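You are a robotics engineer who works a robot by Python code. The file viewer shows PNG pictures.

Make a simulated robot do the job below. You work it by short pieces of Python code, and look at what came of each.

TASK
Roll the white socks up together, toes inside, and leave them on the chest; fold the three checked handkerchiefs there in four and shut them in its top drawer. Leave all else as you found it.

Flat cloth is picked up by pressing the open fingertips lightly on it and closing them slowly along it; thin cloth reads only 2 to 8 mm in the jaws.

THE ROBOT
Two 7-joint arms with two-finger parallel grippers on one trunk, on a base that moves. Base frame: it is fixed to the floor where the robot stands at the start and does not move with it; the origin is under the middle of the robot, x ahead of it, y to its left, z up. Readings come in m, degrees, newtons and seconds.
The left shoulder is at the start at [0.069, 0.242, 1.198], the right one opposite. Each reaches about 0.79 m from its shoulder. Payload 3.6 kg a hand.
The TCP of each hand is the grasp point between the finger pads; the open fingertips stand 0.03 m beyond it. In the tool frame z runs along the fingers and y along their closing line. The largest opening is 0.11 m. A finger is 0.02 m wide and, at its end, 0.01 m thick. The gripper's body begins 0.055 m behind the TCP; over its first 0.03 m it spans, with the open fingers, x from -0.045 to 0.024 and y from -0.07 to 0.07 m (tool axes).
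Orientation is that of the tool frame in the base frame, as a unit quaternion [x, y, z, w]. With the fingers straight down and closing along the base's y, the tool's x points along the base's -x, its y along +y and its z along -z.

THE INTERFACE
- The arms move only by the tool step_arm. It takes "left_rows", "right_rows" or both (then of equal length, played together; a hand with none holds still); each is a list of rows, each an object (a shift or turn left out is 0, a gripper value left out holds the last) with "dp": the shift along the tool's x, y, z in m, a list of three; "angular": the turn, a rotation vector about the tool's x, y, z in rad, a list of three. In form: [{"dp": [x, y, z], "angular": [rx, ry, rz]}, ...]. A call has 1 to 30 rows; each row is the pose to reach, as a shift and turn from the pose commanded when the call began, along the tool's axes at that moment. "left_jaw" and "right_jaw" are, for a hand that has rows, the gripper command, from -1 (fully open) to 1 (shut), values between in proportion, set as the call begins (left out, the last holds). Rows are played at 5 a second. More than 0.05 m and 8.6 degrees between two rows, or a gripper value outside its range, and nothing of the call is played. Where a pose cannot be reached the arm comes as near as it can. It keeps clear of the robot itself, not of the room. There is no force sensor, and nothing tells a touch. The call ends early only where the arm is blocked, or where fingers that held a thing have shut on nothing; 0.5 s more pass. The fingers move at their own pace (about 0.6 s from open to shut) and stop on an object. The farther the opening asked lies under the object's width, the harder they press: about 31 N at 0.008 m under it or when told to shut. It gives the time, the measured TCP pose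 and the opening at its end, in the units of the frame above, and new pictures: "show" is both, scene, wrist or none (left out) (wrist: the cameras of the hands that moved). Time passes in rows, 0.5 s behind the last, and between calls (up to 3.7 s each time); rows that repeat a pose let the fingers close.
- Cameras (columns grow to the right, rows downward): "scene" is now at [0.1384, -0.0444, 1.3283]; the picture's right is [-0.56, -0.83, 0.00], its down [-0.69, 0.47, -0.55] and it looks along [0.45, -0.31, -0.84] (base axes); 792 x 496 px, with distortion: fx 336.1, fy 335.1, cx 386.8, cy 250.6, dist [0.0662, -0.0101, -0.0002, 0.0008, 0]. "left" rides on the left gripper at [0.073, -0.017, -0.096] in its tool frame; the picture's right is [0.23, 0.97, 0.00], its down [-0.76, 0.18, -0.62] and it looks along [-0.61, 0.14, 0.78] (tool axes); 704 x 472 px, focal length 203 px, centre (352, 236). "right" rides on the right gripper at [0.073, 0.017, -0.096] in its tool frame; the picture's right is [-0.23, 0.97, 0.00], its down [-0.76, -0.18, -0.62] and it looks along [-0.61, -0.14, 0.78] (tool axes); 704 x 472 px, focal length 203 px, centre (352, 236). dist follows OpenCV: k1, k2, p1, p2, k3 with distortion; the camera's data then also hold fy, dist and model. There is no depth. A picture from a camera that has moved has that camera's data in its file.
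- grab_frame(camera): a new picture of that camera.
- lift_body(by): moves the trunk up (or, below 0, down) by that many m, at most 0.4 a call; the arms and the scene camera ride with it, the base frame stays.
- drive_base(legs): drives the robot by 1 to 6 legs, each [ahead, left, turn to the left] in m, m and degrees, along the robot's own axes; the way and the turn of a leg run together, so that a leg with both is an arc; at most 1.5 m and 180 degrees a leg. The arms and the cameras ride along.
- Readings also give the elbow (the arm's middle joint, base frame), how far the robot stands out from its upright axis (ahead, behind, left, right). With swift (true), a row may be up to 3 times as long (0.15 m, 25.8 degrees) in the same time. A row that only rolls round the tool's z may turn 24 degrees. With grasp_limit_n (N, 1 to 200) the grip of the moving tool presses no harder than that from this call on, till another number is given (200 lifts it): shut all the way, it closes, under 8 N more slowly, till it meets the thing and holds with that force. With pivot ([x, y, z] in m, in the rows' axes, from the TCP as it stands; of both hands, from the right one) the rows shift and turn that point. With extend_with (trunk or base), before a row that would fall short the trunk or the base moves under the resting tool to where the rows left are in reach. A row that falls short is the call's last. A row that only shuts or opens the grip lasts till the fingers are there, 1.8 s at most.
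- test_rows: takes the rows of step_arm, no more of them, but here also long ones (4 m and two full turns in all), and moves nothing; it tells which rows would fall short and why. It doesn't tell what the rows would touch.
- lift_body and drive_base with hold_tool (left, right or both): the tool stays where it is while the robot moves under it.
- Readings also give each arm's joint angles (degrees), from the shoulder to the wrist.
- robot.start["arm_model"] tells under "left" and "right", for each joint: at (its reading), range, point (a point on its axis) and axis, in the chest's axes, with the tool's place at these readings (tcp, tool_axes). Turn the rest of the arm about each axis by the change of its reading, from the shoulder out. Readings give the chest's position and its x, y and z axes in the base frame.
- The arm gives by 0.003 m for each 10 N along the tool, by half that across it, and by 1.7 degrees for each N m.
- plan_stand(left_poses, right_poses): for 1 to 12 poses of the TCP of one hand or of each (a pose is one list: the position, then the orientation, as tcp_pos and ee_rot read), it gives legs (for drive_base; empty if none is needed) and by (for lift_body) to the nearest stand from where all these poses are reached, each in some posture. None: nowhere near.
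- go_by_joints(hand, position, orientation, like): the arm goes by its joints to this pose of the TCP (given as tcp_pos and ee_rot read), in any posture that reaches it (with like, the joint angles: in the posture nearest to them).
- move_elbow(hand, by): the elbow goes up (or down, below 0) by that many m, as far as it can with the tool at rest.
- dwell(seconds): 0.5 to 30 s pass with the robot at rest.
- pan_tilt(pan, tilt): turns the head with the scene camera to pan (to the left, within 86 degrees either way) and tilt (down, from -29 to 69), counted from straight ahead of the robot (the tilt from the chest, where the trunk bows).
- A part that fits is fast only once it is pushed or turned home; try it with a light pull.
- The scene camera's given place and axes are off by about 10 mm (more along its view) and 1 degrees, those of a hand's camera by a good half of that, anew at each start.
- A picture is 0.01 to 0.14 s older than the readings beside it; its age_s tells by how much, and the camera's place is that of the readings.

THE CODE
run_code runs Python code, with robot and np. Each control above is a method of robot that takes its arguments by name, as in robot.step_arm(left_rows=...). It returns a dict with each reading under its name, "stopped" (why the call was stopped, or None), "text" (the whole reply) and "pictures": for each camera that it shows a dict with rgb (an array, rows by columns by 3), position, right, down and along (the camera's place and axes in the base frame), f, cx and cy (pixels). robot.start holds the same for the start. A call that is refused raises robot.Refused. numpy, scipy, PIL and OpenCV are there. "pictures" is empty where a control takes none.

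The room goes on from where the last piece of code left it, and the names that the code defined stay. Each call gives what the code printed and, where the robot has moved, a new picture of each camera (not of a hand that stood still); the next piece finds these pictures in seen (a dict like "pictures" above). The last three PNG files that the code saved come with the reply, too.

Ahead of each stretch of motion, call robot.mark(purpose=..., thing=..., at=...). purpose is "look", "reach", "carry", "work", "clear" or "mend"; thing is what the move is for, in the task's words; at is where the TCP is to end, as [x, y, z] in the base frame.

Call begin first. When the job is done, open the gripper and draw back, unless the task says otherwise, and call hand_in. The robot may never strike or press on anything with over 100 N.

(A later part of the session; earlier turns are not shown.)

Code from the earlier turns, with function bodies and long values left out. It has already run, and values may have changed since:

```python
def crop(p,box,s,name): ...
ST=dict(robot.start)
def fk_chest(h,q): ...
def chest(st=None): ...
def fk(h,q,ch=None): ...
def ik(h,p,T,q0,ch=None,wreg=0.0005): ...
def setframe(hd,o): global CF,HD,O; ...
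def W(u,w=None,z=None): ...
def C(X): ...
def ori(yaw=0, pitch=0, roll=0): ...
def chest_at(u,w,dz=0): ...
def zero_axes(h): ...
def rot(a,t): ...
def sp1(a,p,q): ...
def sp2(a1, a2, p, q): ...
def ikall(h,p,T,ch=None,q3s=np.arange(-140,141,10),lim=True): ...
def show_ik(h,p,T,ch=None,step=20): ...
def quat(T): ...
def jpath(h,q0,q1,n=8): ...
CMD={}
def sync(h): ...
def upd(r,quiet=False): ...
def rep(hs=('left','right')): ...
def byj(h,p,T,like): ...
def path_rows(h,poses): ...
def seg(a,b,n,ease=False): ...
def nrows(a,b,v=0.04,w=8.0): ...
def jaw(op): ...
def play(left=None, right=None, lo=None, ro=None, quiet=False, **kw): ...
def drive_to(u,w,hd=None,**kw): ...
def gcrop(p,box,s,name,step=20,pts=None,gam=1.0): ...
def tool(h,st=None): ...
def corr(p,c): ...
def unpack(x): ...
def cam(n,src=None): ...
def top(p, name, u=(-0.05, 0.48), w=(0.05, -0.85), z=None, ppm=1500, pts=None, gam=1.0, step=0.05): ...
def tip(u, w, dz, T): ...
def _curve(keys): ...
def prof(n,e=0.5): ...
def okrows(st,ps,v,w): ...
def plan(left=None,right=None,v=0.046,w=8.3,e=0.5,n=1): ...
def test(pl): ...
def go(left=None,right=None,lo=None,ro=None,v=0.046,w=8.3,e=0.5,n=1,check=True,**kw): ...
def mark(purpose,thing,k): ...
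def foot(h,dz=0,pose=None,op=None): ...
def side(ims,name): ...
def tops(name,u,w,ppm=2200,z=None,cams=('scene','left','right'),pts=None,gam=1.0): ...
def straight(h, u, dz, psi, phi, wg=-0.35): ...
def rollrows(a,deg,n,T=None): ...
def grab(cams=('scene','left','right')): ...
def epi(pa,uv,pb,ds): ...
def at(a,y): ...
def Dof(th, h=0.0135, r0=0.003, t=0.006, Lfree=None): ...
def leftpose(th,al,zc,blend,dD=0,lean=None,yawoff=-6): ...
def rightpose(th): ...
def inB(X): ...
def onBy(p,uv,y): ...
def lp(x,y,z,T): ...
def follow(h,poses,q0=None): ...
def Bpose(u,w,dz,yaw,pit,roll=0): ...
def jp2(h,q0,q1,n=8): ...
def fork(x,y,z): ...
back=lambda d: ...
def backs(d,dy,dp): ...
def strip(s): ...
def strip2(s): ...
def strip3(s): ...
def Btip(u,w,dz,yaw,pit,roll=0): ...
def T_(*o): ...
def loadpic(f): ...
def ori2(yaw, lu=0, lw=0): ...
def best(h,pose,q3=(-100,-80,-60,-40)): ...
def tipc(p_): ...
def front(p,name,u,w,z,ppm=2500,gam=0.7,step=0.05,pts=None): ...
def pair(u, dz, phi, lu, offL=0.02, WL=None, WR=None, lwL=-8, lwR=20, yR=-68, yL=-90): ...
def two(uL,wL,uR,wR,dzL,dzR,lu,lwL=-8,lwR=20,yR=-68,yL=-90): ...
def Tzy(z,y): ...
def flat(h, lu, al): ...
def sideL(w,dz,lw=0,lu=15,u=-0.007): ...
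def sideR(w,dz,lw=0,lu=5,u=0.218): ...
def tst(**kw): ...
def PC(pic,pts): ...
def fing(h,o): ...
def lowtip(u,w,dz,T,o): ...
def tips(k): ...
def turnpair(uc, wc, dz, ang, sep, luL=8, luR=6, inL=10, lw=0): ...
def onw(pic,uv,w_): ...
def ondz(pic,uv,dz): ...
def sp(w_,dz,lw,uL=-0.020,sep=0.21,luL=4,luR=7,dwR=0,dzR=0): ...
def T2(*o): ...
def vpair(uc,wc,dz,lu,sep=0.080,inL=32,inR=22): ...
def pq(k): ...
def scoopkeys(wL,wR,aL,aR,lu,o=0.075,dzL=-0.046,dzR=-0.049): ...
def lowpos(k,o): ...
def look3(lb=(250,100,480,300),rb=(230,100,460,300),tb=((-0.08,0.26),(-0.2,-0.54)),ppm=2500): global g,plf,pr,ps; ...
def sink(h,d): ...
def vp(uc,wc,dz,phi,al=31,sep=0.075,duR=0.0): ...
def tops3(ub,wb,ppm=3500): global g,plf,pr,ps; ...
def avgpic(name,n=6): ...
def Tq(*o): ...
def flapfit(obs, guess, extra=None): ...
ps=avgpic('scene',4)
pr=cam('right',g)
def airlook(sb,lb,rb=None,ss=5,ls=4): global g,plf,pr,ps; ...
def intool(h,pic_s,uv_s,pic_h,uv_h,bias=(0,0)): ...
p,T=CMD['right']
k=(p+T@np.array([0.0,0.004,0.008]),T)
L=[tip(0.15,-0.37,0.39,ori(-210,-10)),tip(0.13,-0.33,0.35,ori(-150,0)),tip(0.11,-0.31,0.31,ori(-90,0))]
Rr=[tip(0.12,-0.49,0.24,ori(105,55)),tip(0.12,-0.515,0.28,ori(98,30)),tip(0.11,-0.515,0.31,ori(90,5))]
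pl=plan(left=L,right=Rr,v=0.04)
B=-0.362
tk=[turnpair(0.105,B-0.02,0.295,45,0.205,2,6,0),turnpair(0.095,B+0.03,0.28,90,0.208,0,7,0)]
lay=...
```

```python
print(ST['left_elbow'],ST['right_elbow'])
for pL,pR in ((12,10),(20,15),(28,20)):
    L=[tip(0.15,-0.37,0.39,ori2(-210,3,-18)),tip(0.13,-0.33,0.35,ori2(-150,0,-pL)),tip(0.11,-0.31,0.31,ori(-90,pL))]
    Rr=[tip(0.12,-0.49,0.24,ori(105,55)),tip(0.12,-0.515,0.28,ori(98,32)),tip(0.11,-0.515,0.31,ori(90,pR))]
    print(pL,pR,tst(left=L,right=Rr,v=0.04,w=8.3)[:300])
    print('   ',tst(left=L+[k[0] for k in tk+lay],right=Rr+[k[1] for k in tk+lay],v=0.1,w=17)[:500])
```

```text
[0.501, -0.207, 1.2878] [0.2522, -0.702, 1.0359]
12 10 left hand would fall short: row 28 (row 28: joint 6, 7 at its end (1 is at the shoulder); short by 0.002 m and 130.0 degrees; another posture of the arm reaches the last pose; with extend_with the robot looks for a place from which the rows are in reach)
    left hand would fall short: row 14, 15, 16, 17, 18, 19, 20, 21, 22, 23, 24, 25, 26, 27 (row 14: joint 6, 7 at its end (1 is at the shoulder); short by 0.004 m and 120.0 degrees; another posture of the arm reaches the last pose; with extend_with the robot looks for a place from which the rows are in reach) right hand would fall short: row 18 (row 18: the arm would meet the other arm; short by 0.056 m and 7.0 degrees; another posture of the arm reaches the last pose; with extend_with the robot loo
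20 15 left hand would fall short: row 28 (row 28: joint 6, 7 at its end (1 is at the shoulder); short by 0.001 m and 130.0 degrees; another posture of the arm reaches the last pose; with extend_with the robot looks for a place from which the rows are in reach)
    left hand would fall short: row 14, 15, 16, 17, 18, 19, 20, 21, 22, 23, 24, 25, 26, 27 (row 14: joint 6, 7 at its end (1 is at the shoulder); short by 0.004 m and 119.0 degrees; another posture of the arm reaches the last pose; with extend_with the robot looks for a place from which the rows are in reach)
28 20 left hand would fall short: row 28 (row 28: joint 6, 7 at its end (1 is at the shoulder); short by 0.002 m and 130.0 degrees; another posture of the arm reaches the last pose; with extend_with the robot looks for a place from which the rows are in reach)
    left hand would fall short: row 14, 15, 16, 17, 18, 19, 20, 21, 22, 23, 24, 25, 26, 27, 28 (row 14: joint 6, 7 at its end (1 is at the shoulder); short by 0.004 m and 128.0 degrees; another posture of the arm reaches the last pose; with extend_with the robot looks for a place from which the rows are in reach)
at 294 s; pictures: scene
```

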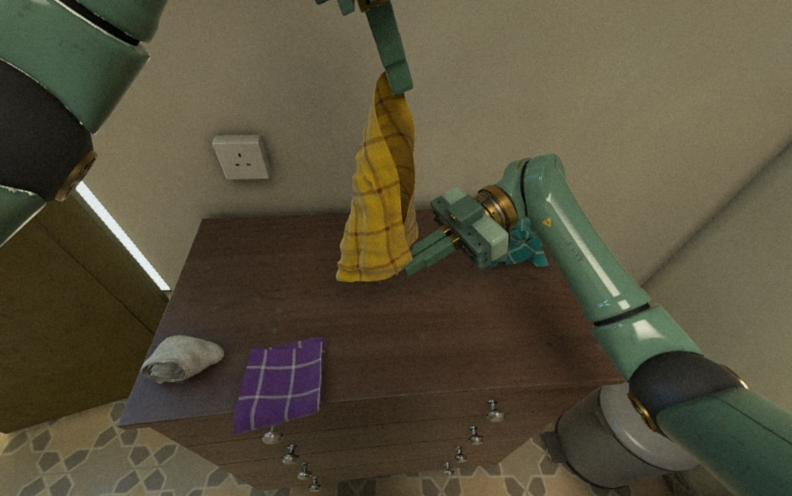

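```python
L=[tip(0.15,-0.37,0.39,ori2(-212,3,-16)),tip(0.13,-0.33,0.35,ori2(-155,0,-8)),tip(0.11,-0.31,0.31,ori(-98,0))]
Rr=[tip(0.12,-0.49,0.24,ori(105,55)),tip(0.12,-0.515,0.28,ori(98,30)),tip(0.115,-0.513,0.31,ori(92,5))]
pl=plan(left=L,right=Rr,v=0.04); t=test(pl); print(len(pl['left']),t[:500])
if t.startswith('every'):
    mark('work','yellow handkerchief',Rr[-1])
    play(pl['left'],pl['right'])
    ps=avgpic('scene',3)
    front(ps,'s.png',0.112,(-0.26,-0.57),(0.02,0.36),ppm=3000,step=0.025)
```

```text
27 every row is in reach
left err [-0.0001  0.0011 -0.0006] deg 0.5
right err [-0.0005  0.0003 -0.0003] deg 0.2
left C [ 0.1099 -0.3089  1.1754] z [-0.   -0.01 -1.  ] y [ 0.99 -0.13 -0.  ] open 0.0017 q [ 119   19 -101   95  145 -103    7]
right C [ 0.1146 -0.5154  1.1756] z [-0.    0.09 -1.  ] y [-1.   -0.03 -0.  ] open 0.0017 q [  92   37  -66  104  147 -137   28]
t 299.5 chest [0.1322, -0.3166, 1.2596]
at 300 s; pictures: scene, right, left, s.png
```

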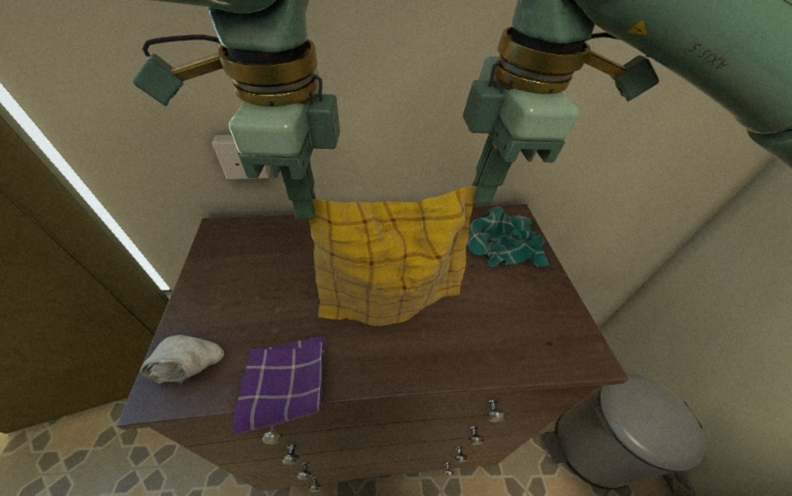

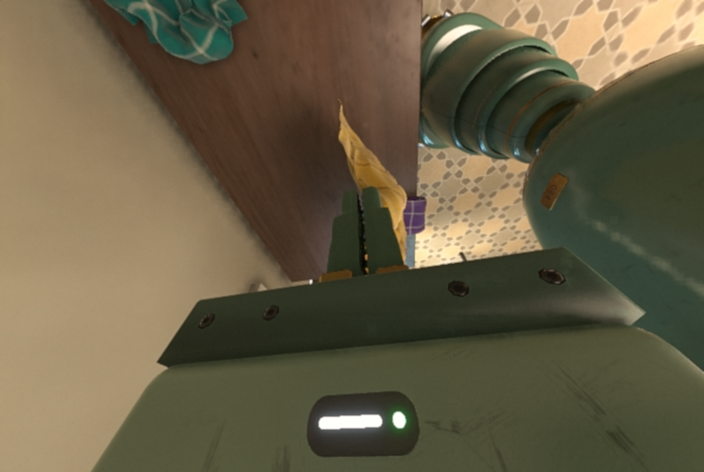

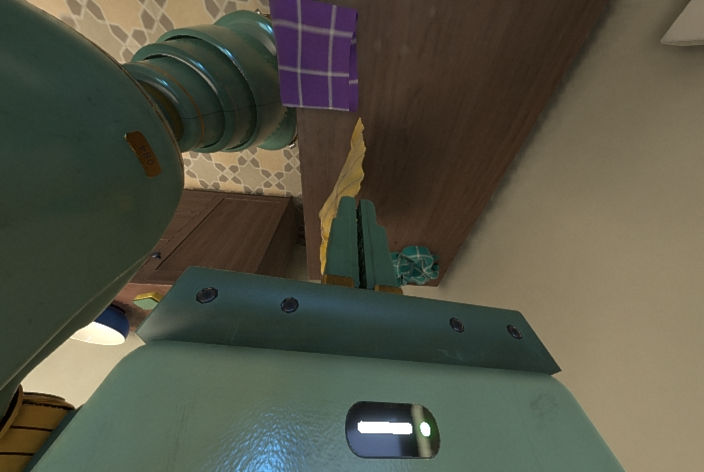

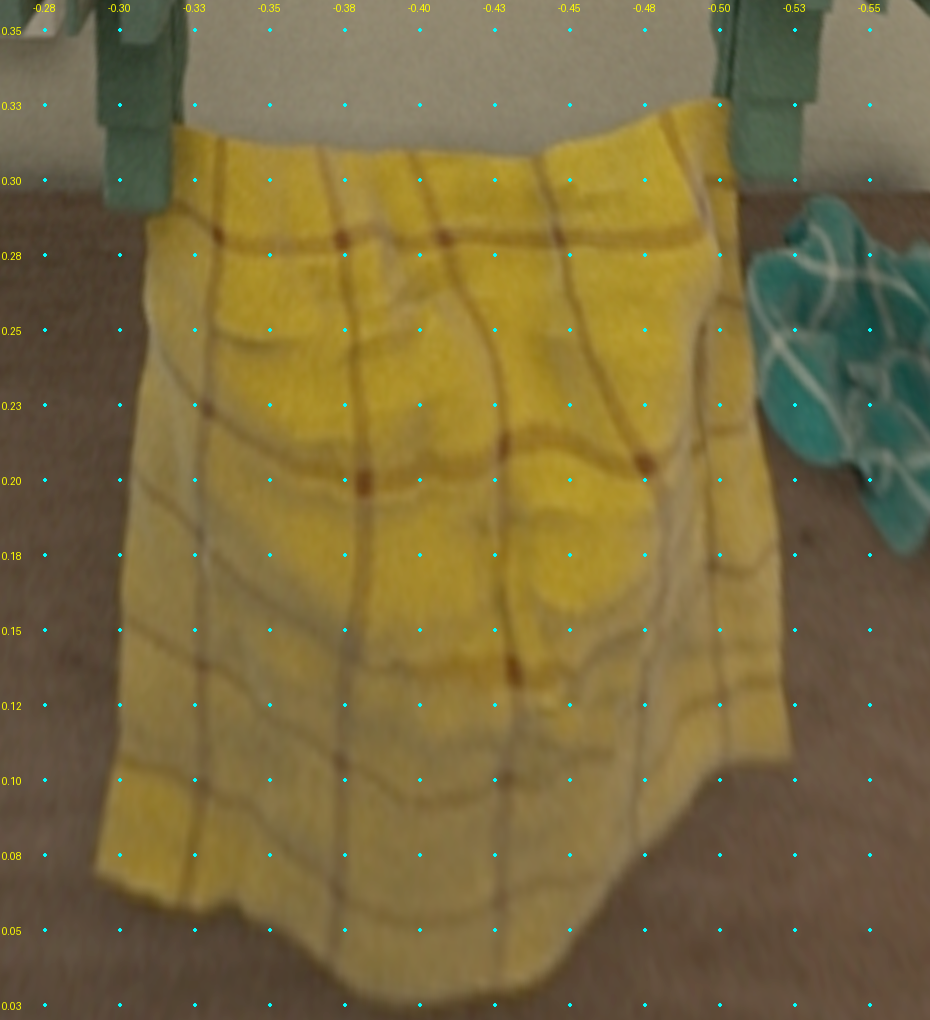

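```python
kwY=dict(sep=0.235,uL=-0.024,luL=0,luR=12)
tk=[turnpair(0.105,-0.39,0.305,20,0.228,1,4,0),turnpair(0.098,-0.36,0.298,55,0.235,0,8,0),sp(-0.338,0.29,0,**kwY)]
lay=[sp(B+0.0,0.262,-5,**kwY),sp(B-0.035,0.222,-12,**kwY),sp(B-0.10,0.17,-20,**kwY),sp(B-0.175,0.125,-27,**kwY),sp(B-0.225,0.10,-30,**kwY)]
back=[sp(B-0.18,0.088,-30,**kwY),sp(B-0.125,0.063,-33,**kwY),sp(B-0.09,0.038,-35,**kwY),sp(B-0.07,0.023,-36,**kwY),sp(B-0.043,0.027,-33,**kwY)]
print(tst(left=[k[0] for k in tk+lay+back],right=[k[1] for k in tk+lay+back],v=0.06,w=10)[:700])
pl=plan(left=[k[0] for k in tk],right=[k[1] for k in tk],v=0.035,w=7,e=1.0); t=test(pl); print(len(pl['left']),t[:500])
print([round(float(np.linalg.norm(tips(a)-tips(b))),3) for a,b in zip(pl['left'],pl['right'])])
```

```text
every row is in reach
21 every row is in reach
[0.204, 0.206, 0.209, 0.213, 0.218, 0.222, 0.224, 0.223, 0.222, 0.224, 0.228, 0.232, 0.234, 0.235, 0.235, 0.234, 0.234, 0.234, 0.235, 0.235, 0.235]
at 300 s; pictures: scene
```

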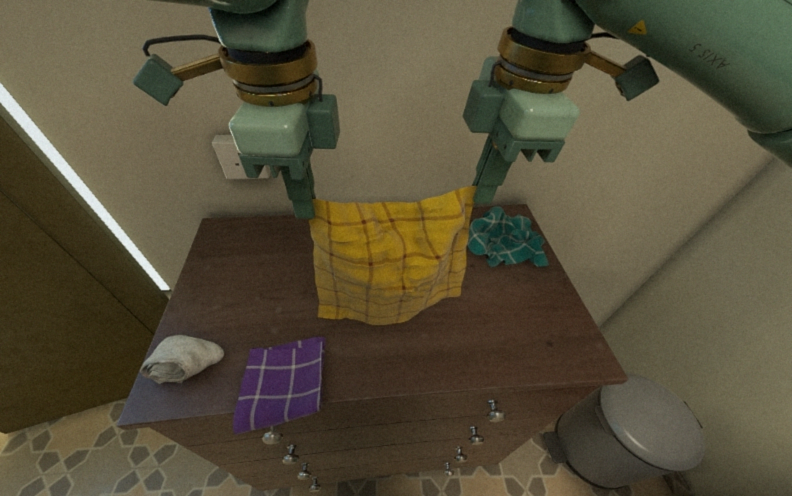

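```python
mark('work','yellow handkerchief',tk[-1][1])
go(left=[tk[0][0]],right=[tk[0][1]],v=0.02,w=5,e=1.0)
ps=avgpic('scene',3); plf=avgpic('left',2)
gcrop(ps,(260,140,480,360),5,'s.png',gam=0.7,step=20)
```

```text
left err [-0.0004  0.001  -0.0003] deg 0.3
right err [-0.0006  0.0006  0.0002] deg 0.1
left C [ 0.0651 -0.2819  1.1707] z [ 0.01 -0.   -1.  ] y [0.94 0.34 0.01] open 0.0017 q [ 127   25 -108  109  144  -93   35]
right C [ 0.1413 -0.4965  1.1711] z [ 0.07  0.   -1.  ] y [-0.94 -0.34 -0.07] open 0.0017 q [  94   32  -70  100  141 -138    9]
t 302.4 chest [0.1317, -0.3171, 1.2611]
at 303 s; pictures: scene, right, left, s.png
```

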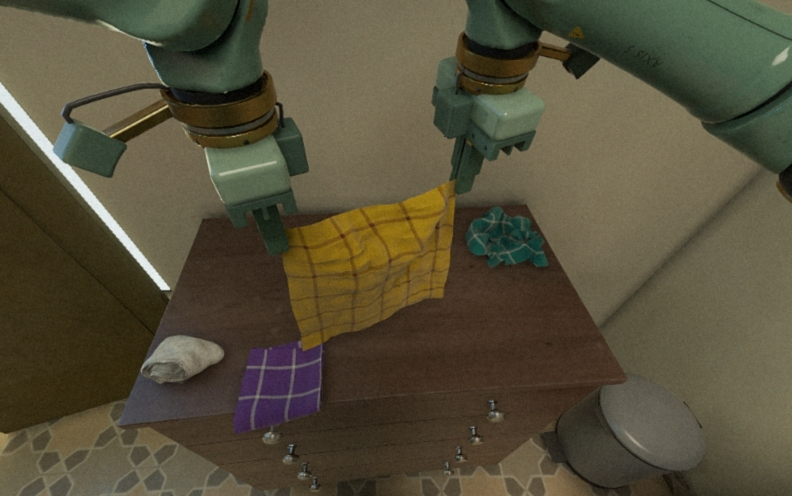

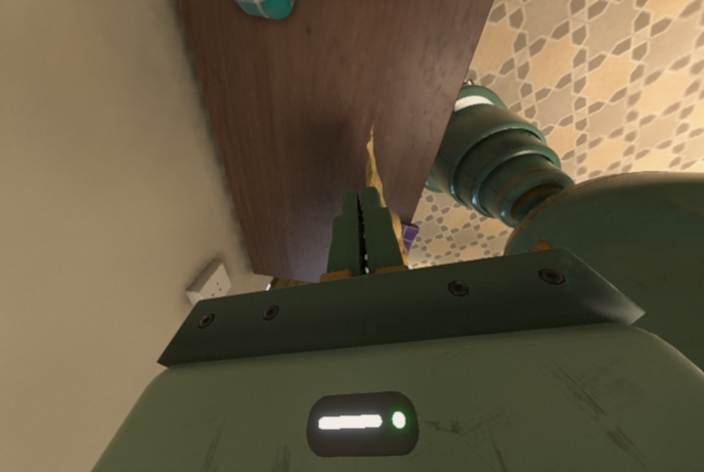

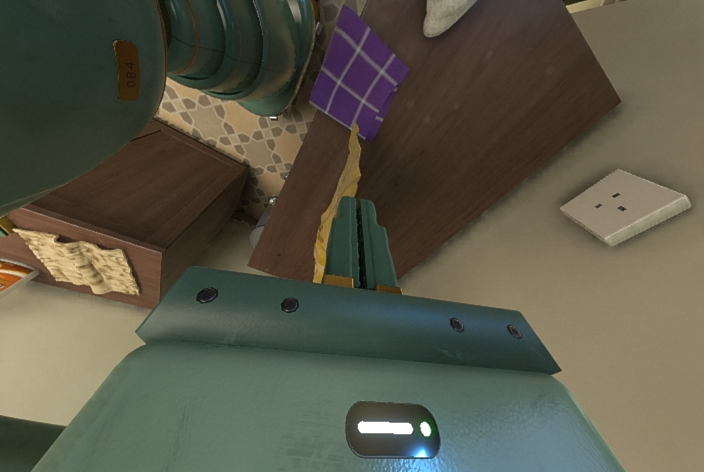

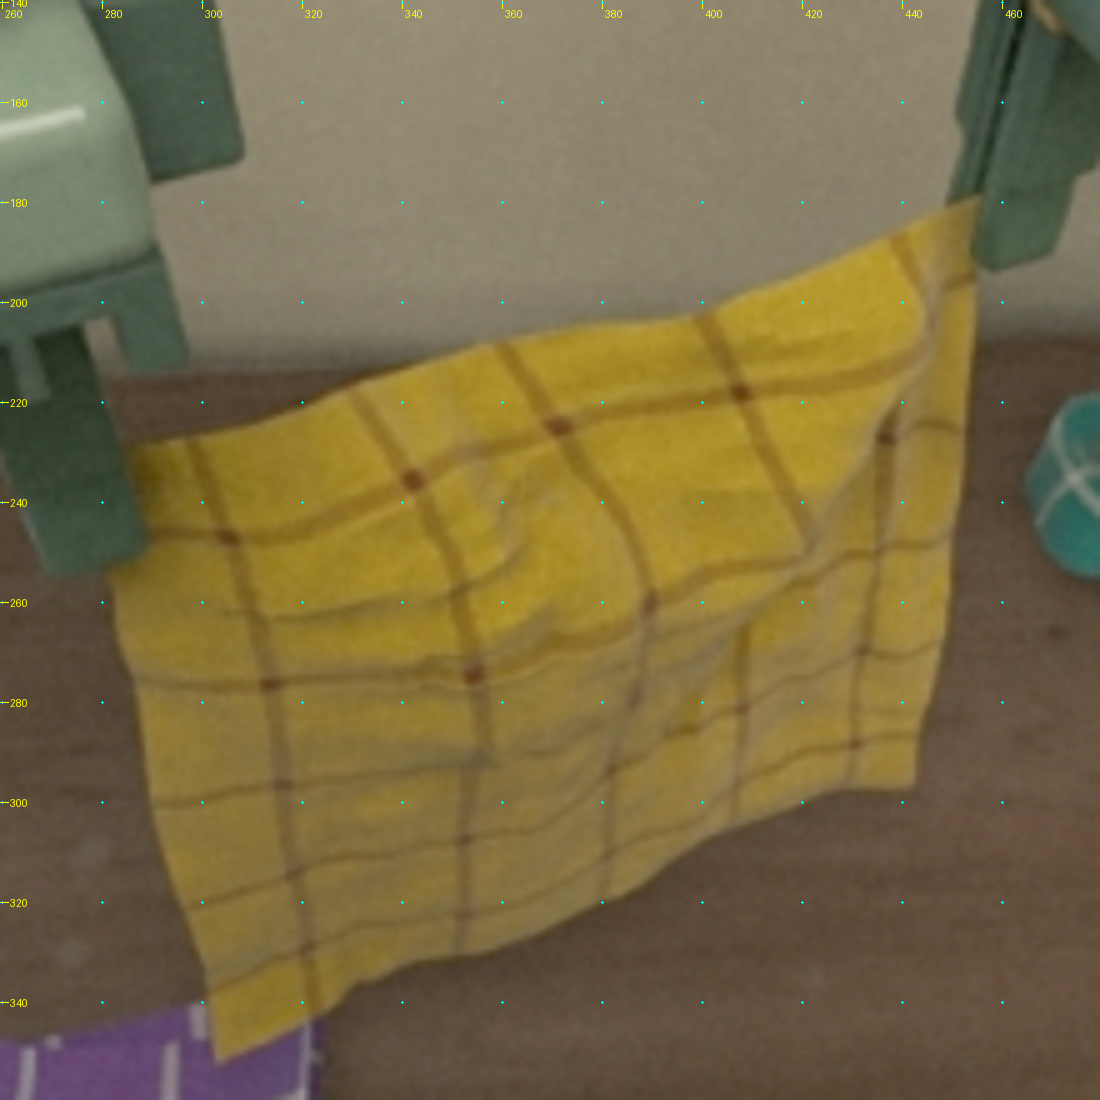

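```python
kwY=dict(sep=0.240,uL=-0.024,luL=0,luR=12)
tk=[turnpair(0.099,-0.36,0.298,55,0.238,0,8,0),sp(-0.338,0.29,0,**kwY)]
lay=[sp(B+0.0,0.262,-5,**kwY),sp(B-0.035,0.222,-12,**kwY),sp(B-0.10,0.17,-20,**kwY),sp(B-0.175,0.125,-27,**kwY),sp(B-0.225,0.10,-30,**kwY)]
go(left=[k[0] for k in tk],right=[k[1] for k in tk],v=0.03,w=7,e=1.0)
plf=avgpic('left',2); pr=avgpic('right',2); ps=avgpic('scene',2)
gcrop(plf,(300,90,420,230),7,'l.png',gam=0.7); gcrop(pr,(300,80,420,240),6,'r.png',gam=0.7)
```

```text
left err [-0.0002  0.0015 -0.0008] deg 0.0
right err [-0.0001  0.0011  0.0002] deg 0.3
left C [-0.0242 -0.3365  1.1552] z [ 0.  0. -1.] y [0. 1. 0.] open 0.0017 q [ 145    9 -118  120  149  -66  103]
right C [ 0.2097 -0.3369  1.1555] z [ 0.21  0.   -0.98] y [-0. -1. -0.] open 0.0017 q [  87   -1  -60   70  113 -140  -66]
t 306.1 chest [0.1318, -0.3167, 1.2615]
at 306 s; pictures: scene, right, left, l.png, r.png
```

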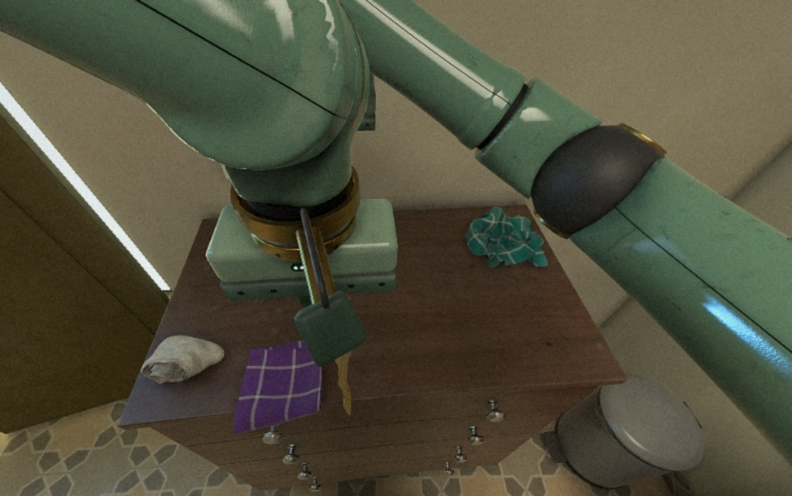

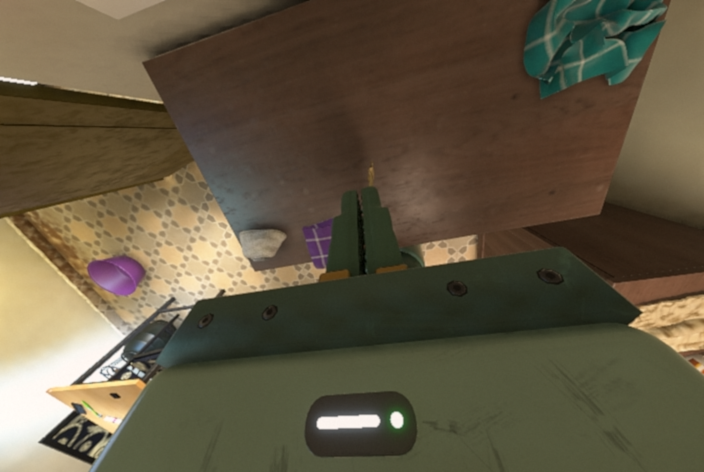

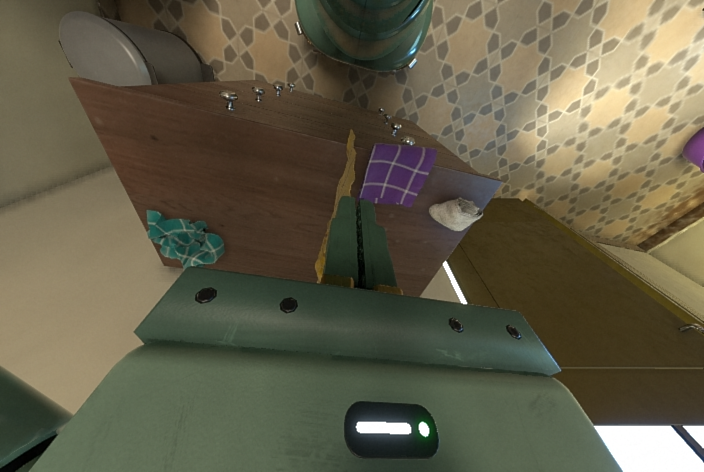

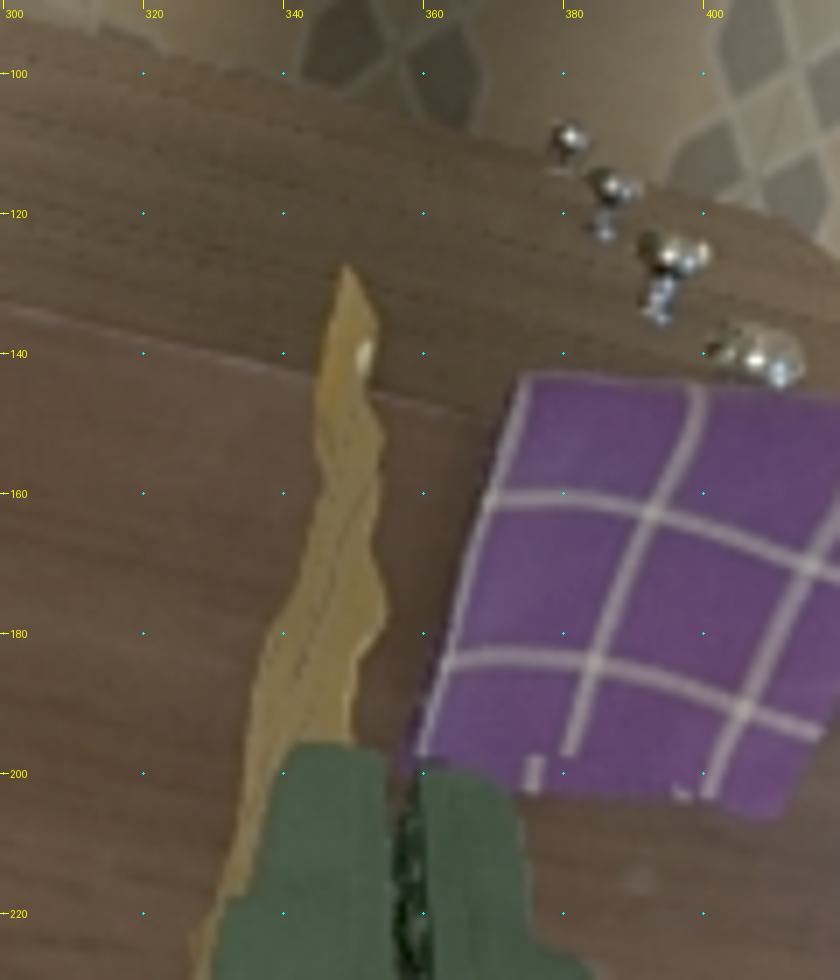

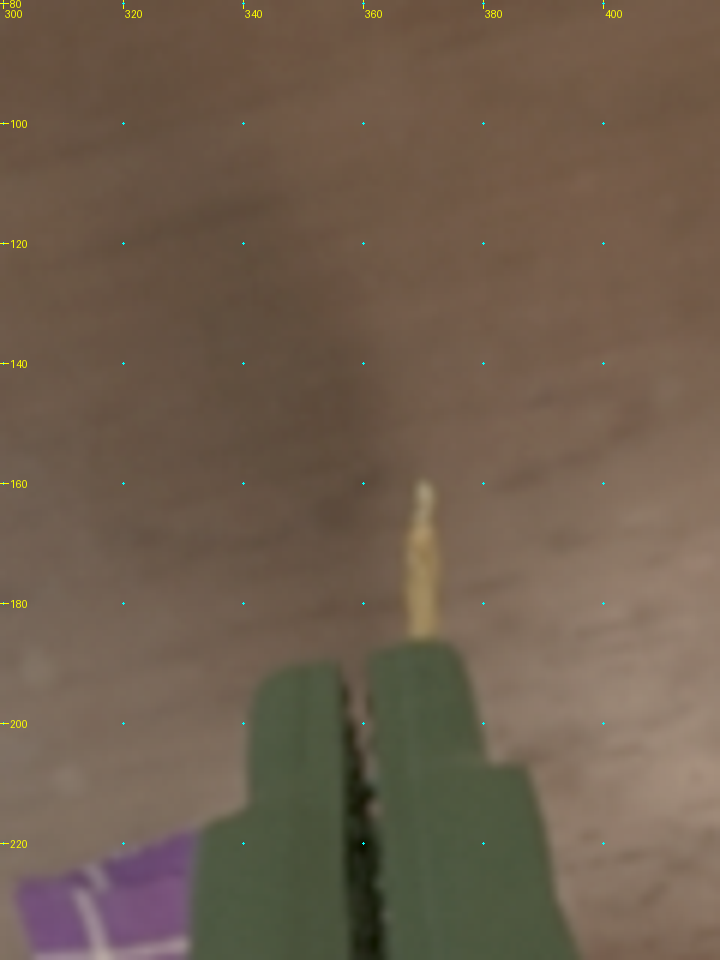

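```python
print(ondz(plf,(349,127),0.05),ondz(pr,(370,159),0.05))
mark('work','yellow handkerchief',lay[-1][1])
go(left=[k[0] for k in lay],right=[k[1] for k in lay],v=0.025)
tops3((-0.08,0.30),(-0.30,-0.66),2500)
```

```text
[-0.0316 -0.346   0.05  ] [ 0.216  -0.3501  0.05  ]
left err [0.0008 0.     0.0002] deg 0.2
right err [-0.0005  0.0002 -0.0004] deg 0.3
left C [-0.0232 -0.572   0.9622] z [ 0.   -0.5  -0.86] y [-0.    0.86 -0.5 ] open 0.0017 q [  96  -14 -115   91   88  -42  124]
right C [ 0.2101 -0.5718  0.961 ] z [ 0.18 -0.5  -0.85] y [-0.1  -0.87  0.49] open 0.0017 q [  70   24  -76   82   92 -137  -74]
t 310.2 chest [0.1317, -0.3172, 1.261]
at 310 s; pictures: scene, right, left, t1.png, t2.png, t3.png
```

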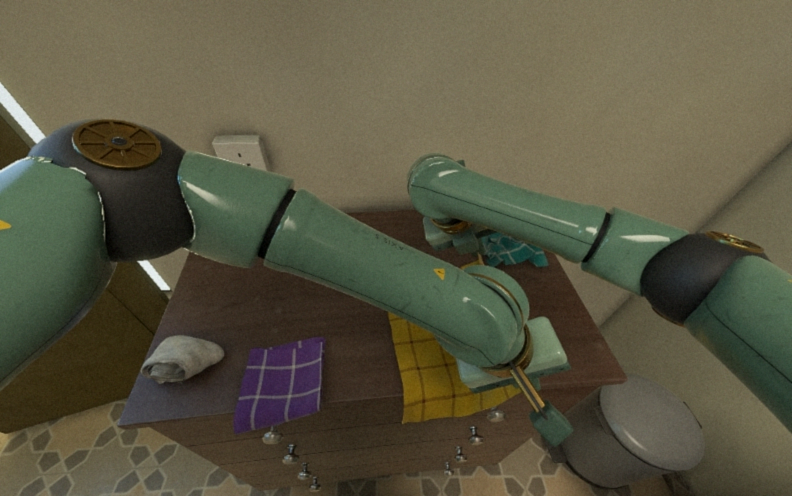

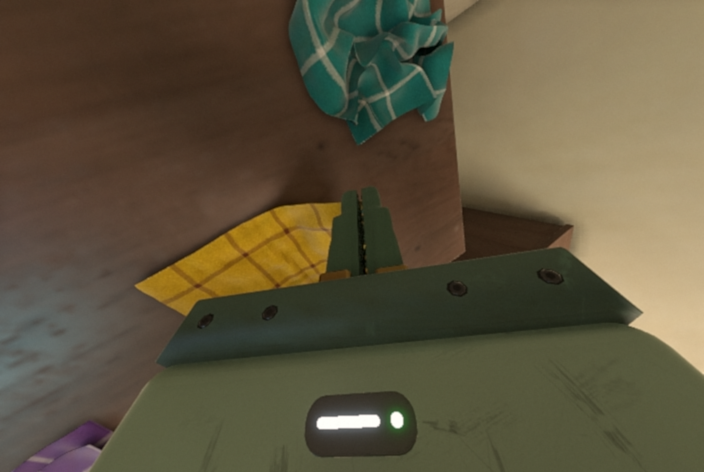

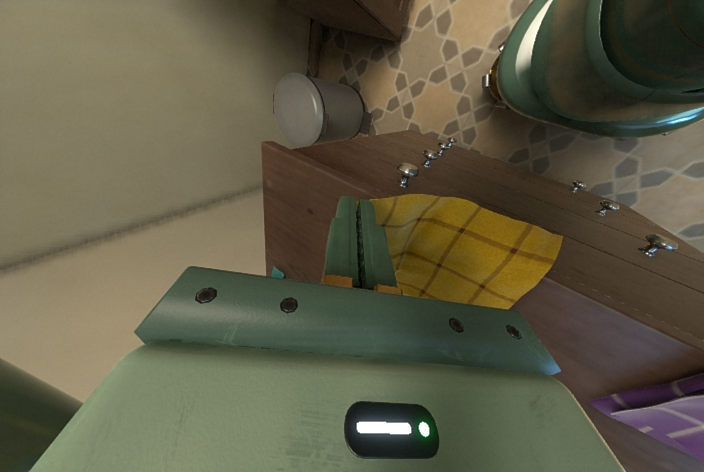

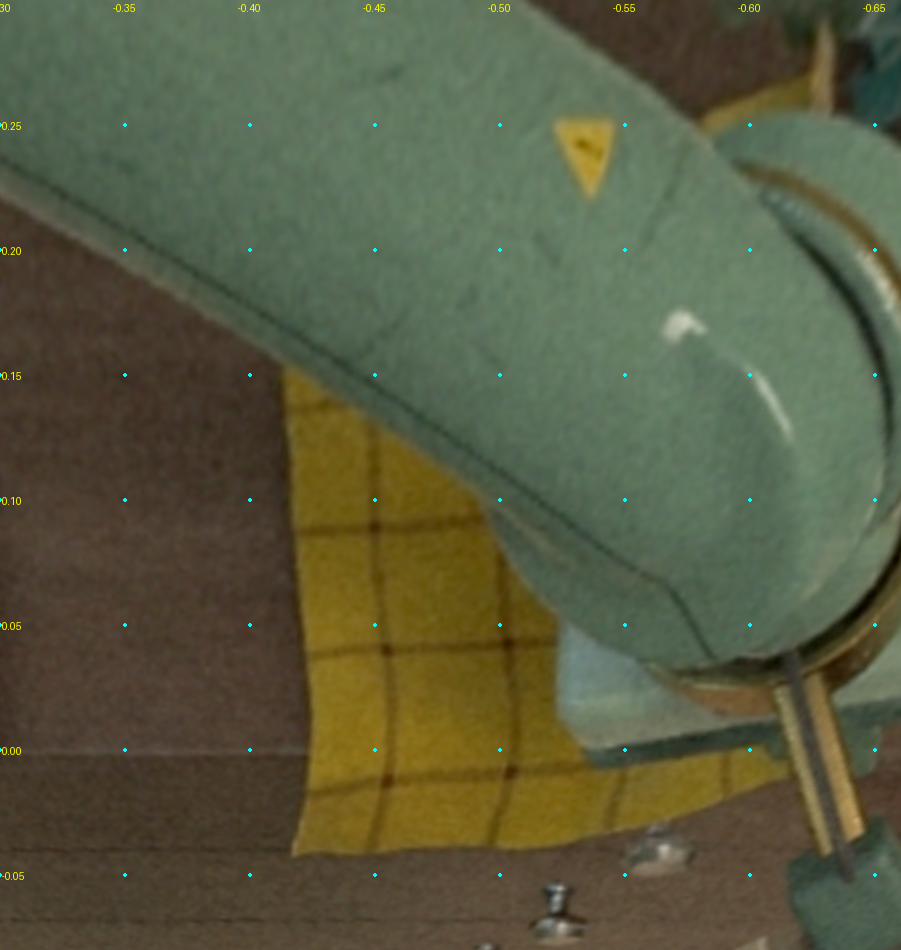

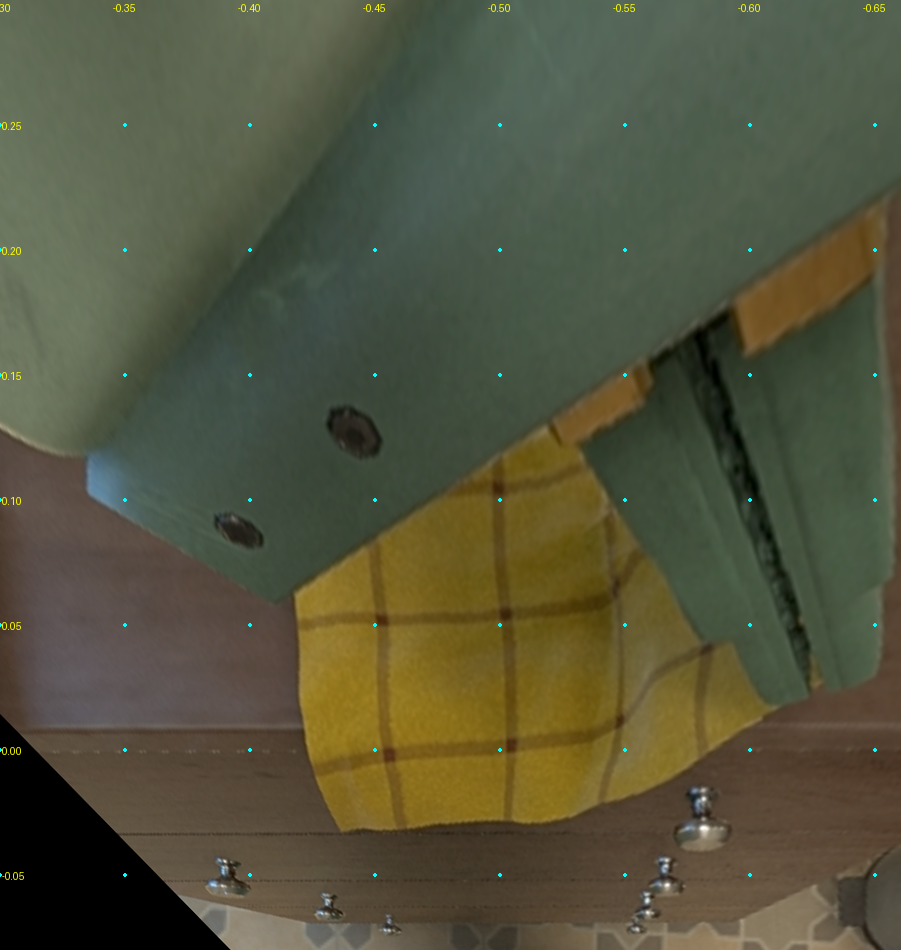

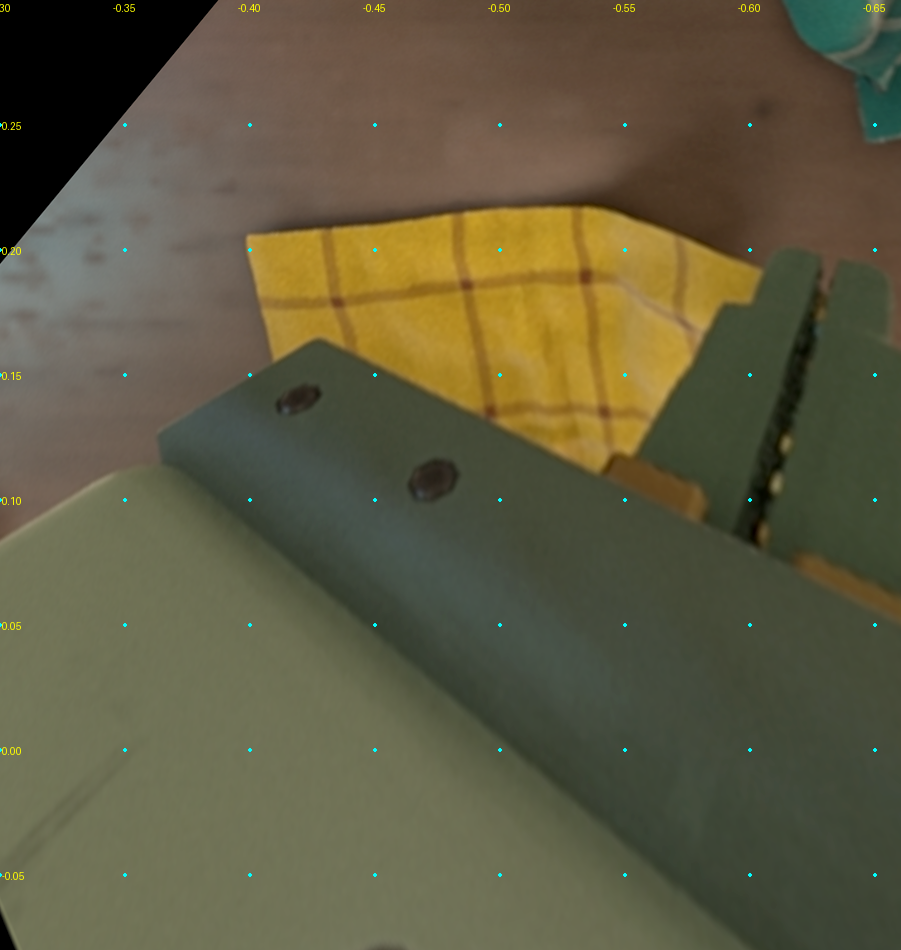

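```python
import inspect
rep()
print(kwY,B)
for h in ['left','right']:
    print(h, C(CMD[h][0]))
look3()
```

```text
left C [-0.0232 -0.572   0.9622] z [ 0.   -0.5  -0.86] y [-0.    0.86 -0.5 ] open 0.0017 q [  96  -14 -115   91   88  -42  124]
right C [ 0.2101 -0.5718  0.961 ] z [ 0.18 -0.5  -0.85] y [-0.1  -0.87  0.49] open 0.0017 q [  70   24  -76   82   92 -137  -74]
t 310.2 chest [0.1317, -0.3172, 1.261]
{'sep': 0.24, 'uL': -0.024, 'luL': 0, 'luR': 12} -0.362
left [-0.024 -0.572  0.962]
right [ 0.2106 -0.572   0.9614]
at 311 s; pictures: l.png, r.png, t1.png
```

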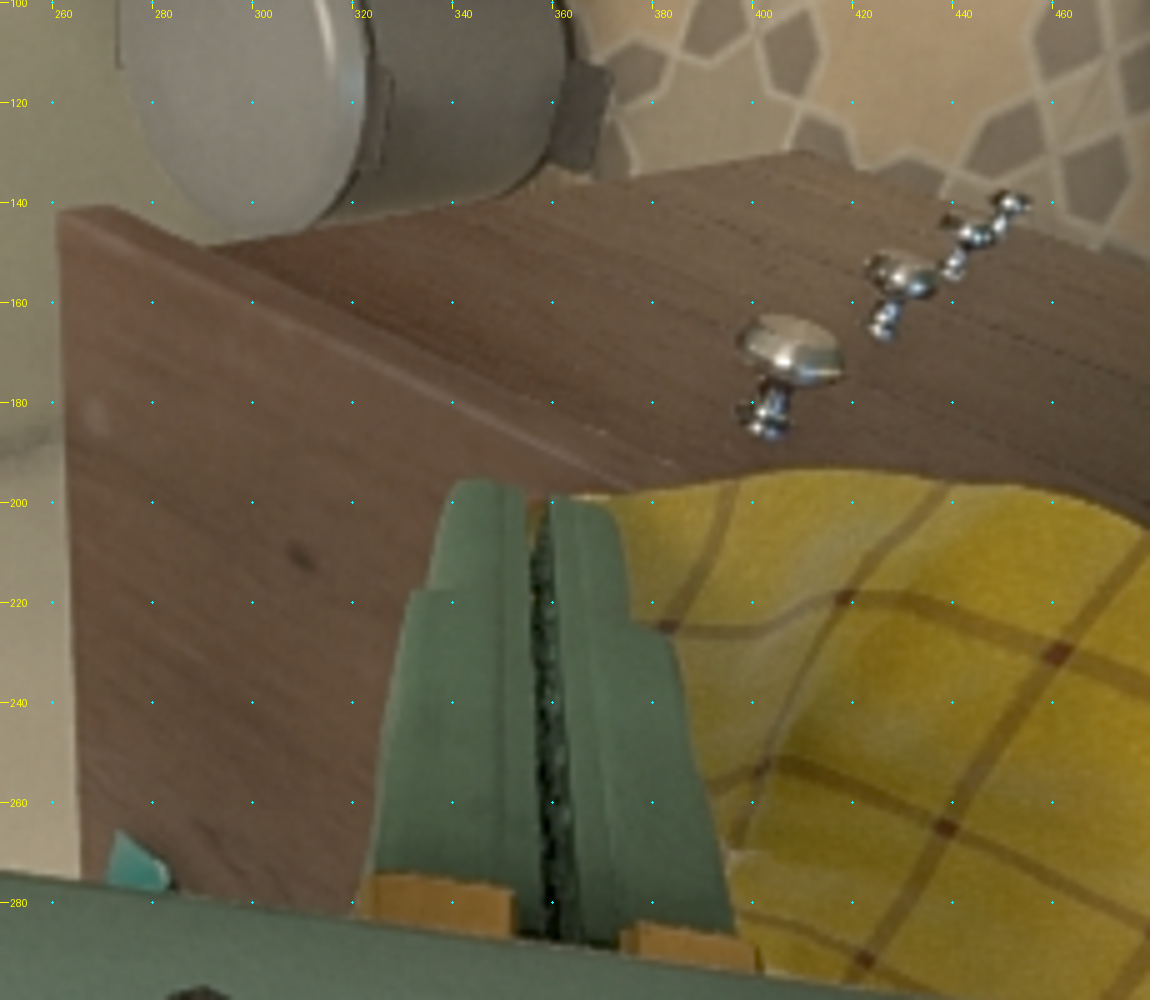

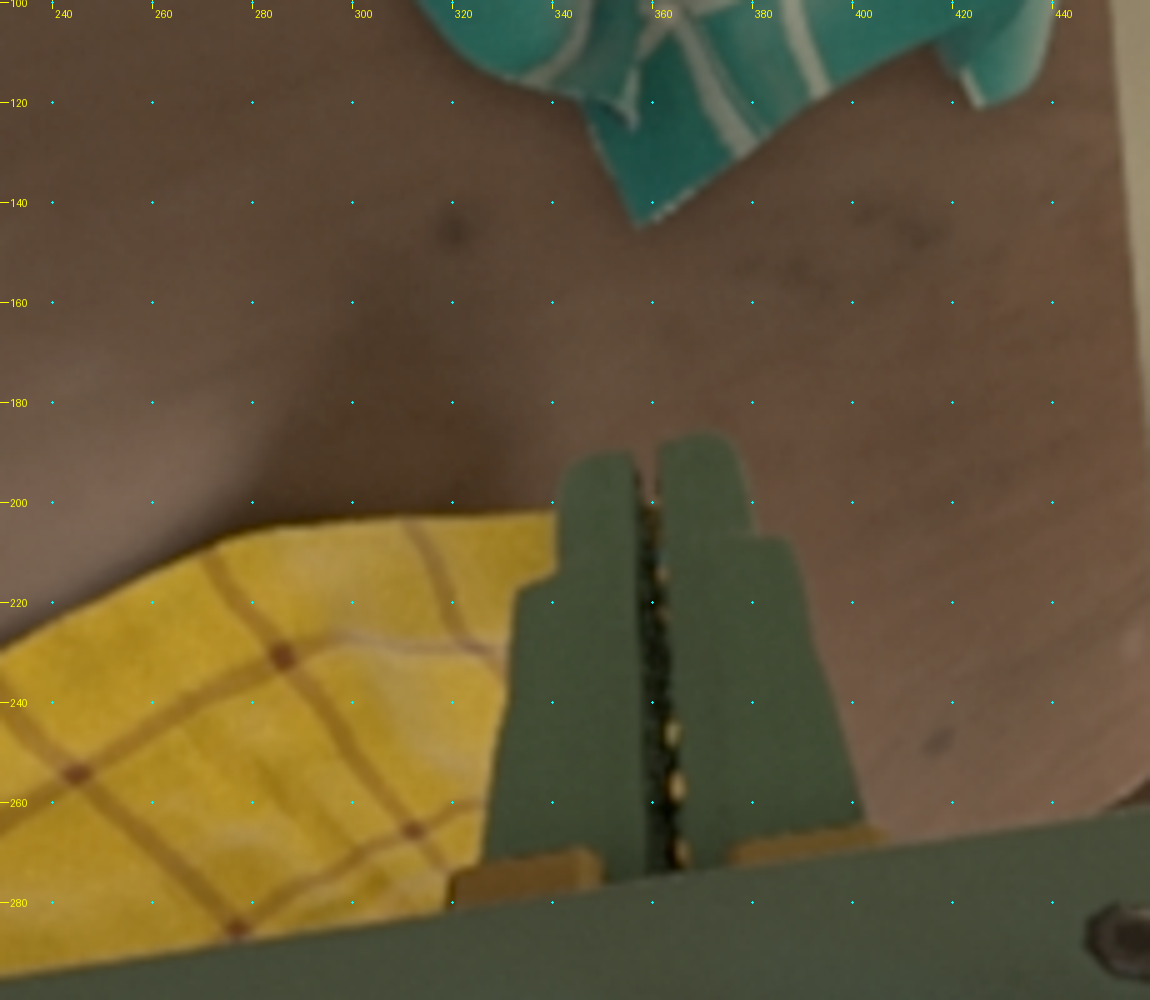

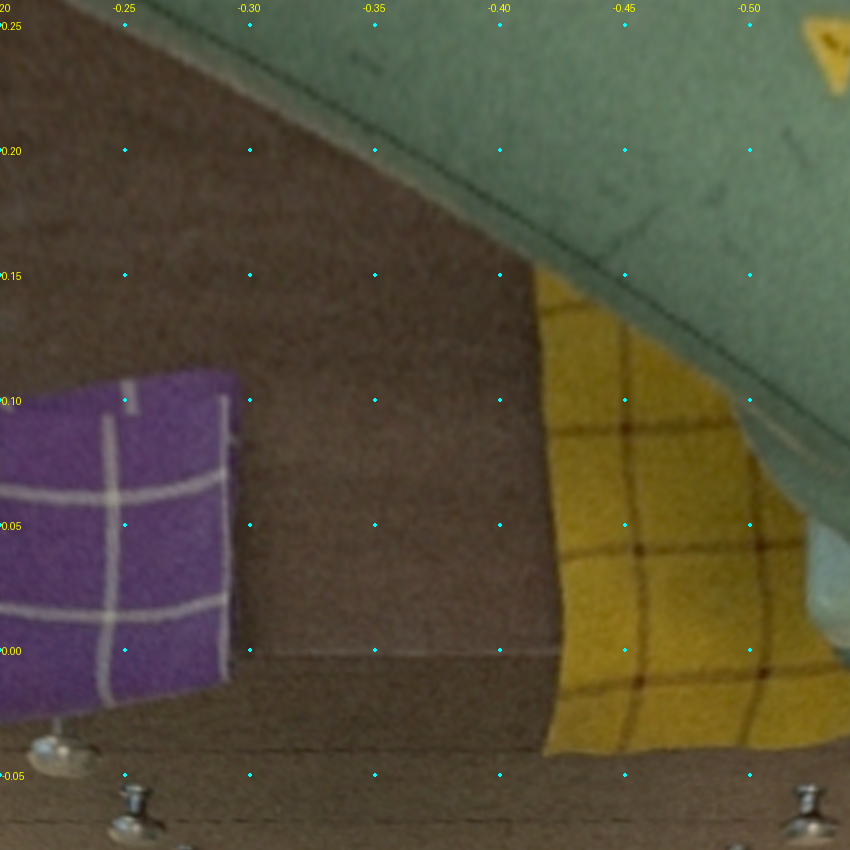

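```python
ks=[sp(-0.542,0.088,-30,**kwY), sp(-0.492,0.064,-33,dwR=0.006,**kwY), sp(-0.468,0.042,-35,dwR=0.012,**kwY), sp(-0.455,0.028,-36,dwR=0.016,**kwY)]
print(type(ks[0]),len(ks[0]))
for k in ks:
    print([np.round(tips(x),3) for x in k])
pl=plan(left=[k[0] for k in ks],right=[k[1] for k in ks],v=0.02)
print(len(pl[0]))
print(test(pl))
```

```text
<class 'tuple'> 2
[array([-0.024, -0.542,  0.088]), array([ 0.216, -0.542,  0.088])]
[array([-0.024, -0.492,  0.064]), array([ 0.216, -0.486,  0.064])]
[array([-0.024, -0.468,  0.042]), array([ 0.216, -0.456,  0.042])]
[array([-0.024, -0.455,  0.028]), array([ 0.216, -0.439,  0.028])]
Traceback (most recent call last):
  File "code200", line 6, in <module>
    print(len(pl[0]))
              ~~^^^
KeyError: 0
at 311 s; pictures: none, as the robot has not moved
```

```python
print({k:len(v) for k,v in pl.items()})
print(test(pl))
```

```text
{'left': 11, 'right': 11}
every row is in reach
at 311 s; pictures: scene
```

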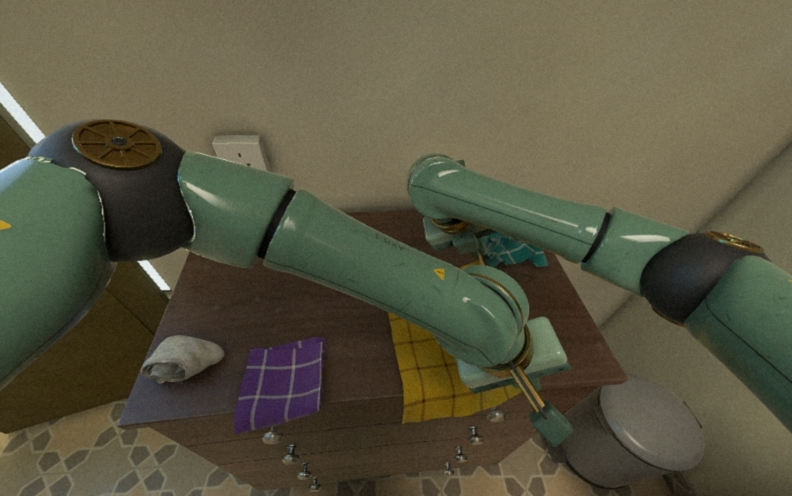

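```python
mark('work','yellow handkerchief: first fold',ks[-1][0])
go(left=[k[0] for k in ks],right=[k[1] for k in ks],v=0.02)
look3(tb=((-0.08, 0.26), (-0.33, -0.67)))
```

```text
left err [ 0.0001  0.0008 -0.0003] deg 0.3
right err [-0.0003 -0.     -0.0006] deg 0.2
left C [-0.0239 -0.4366  0.888 ] z [-0.   -0.59 -0.81] y [-0.    0.81 -0.59] open 0.0017 q [  84   11 -122  109   56  -34  129]
right C [ 0.2106 -0.4214  0.8871] z [ 0.17 -0.59 -0.79] y [-0.12 -0.81  0.57] open 0.0017 q [  67  -11  -84   39   76 -122  -80]
t 313.2 chest [0.132, -0.3168, 1.2604]
at 313 s; pictures: scene, right, left, l.png, r.png, t1.png
```

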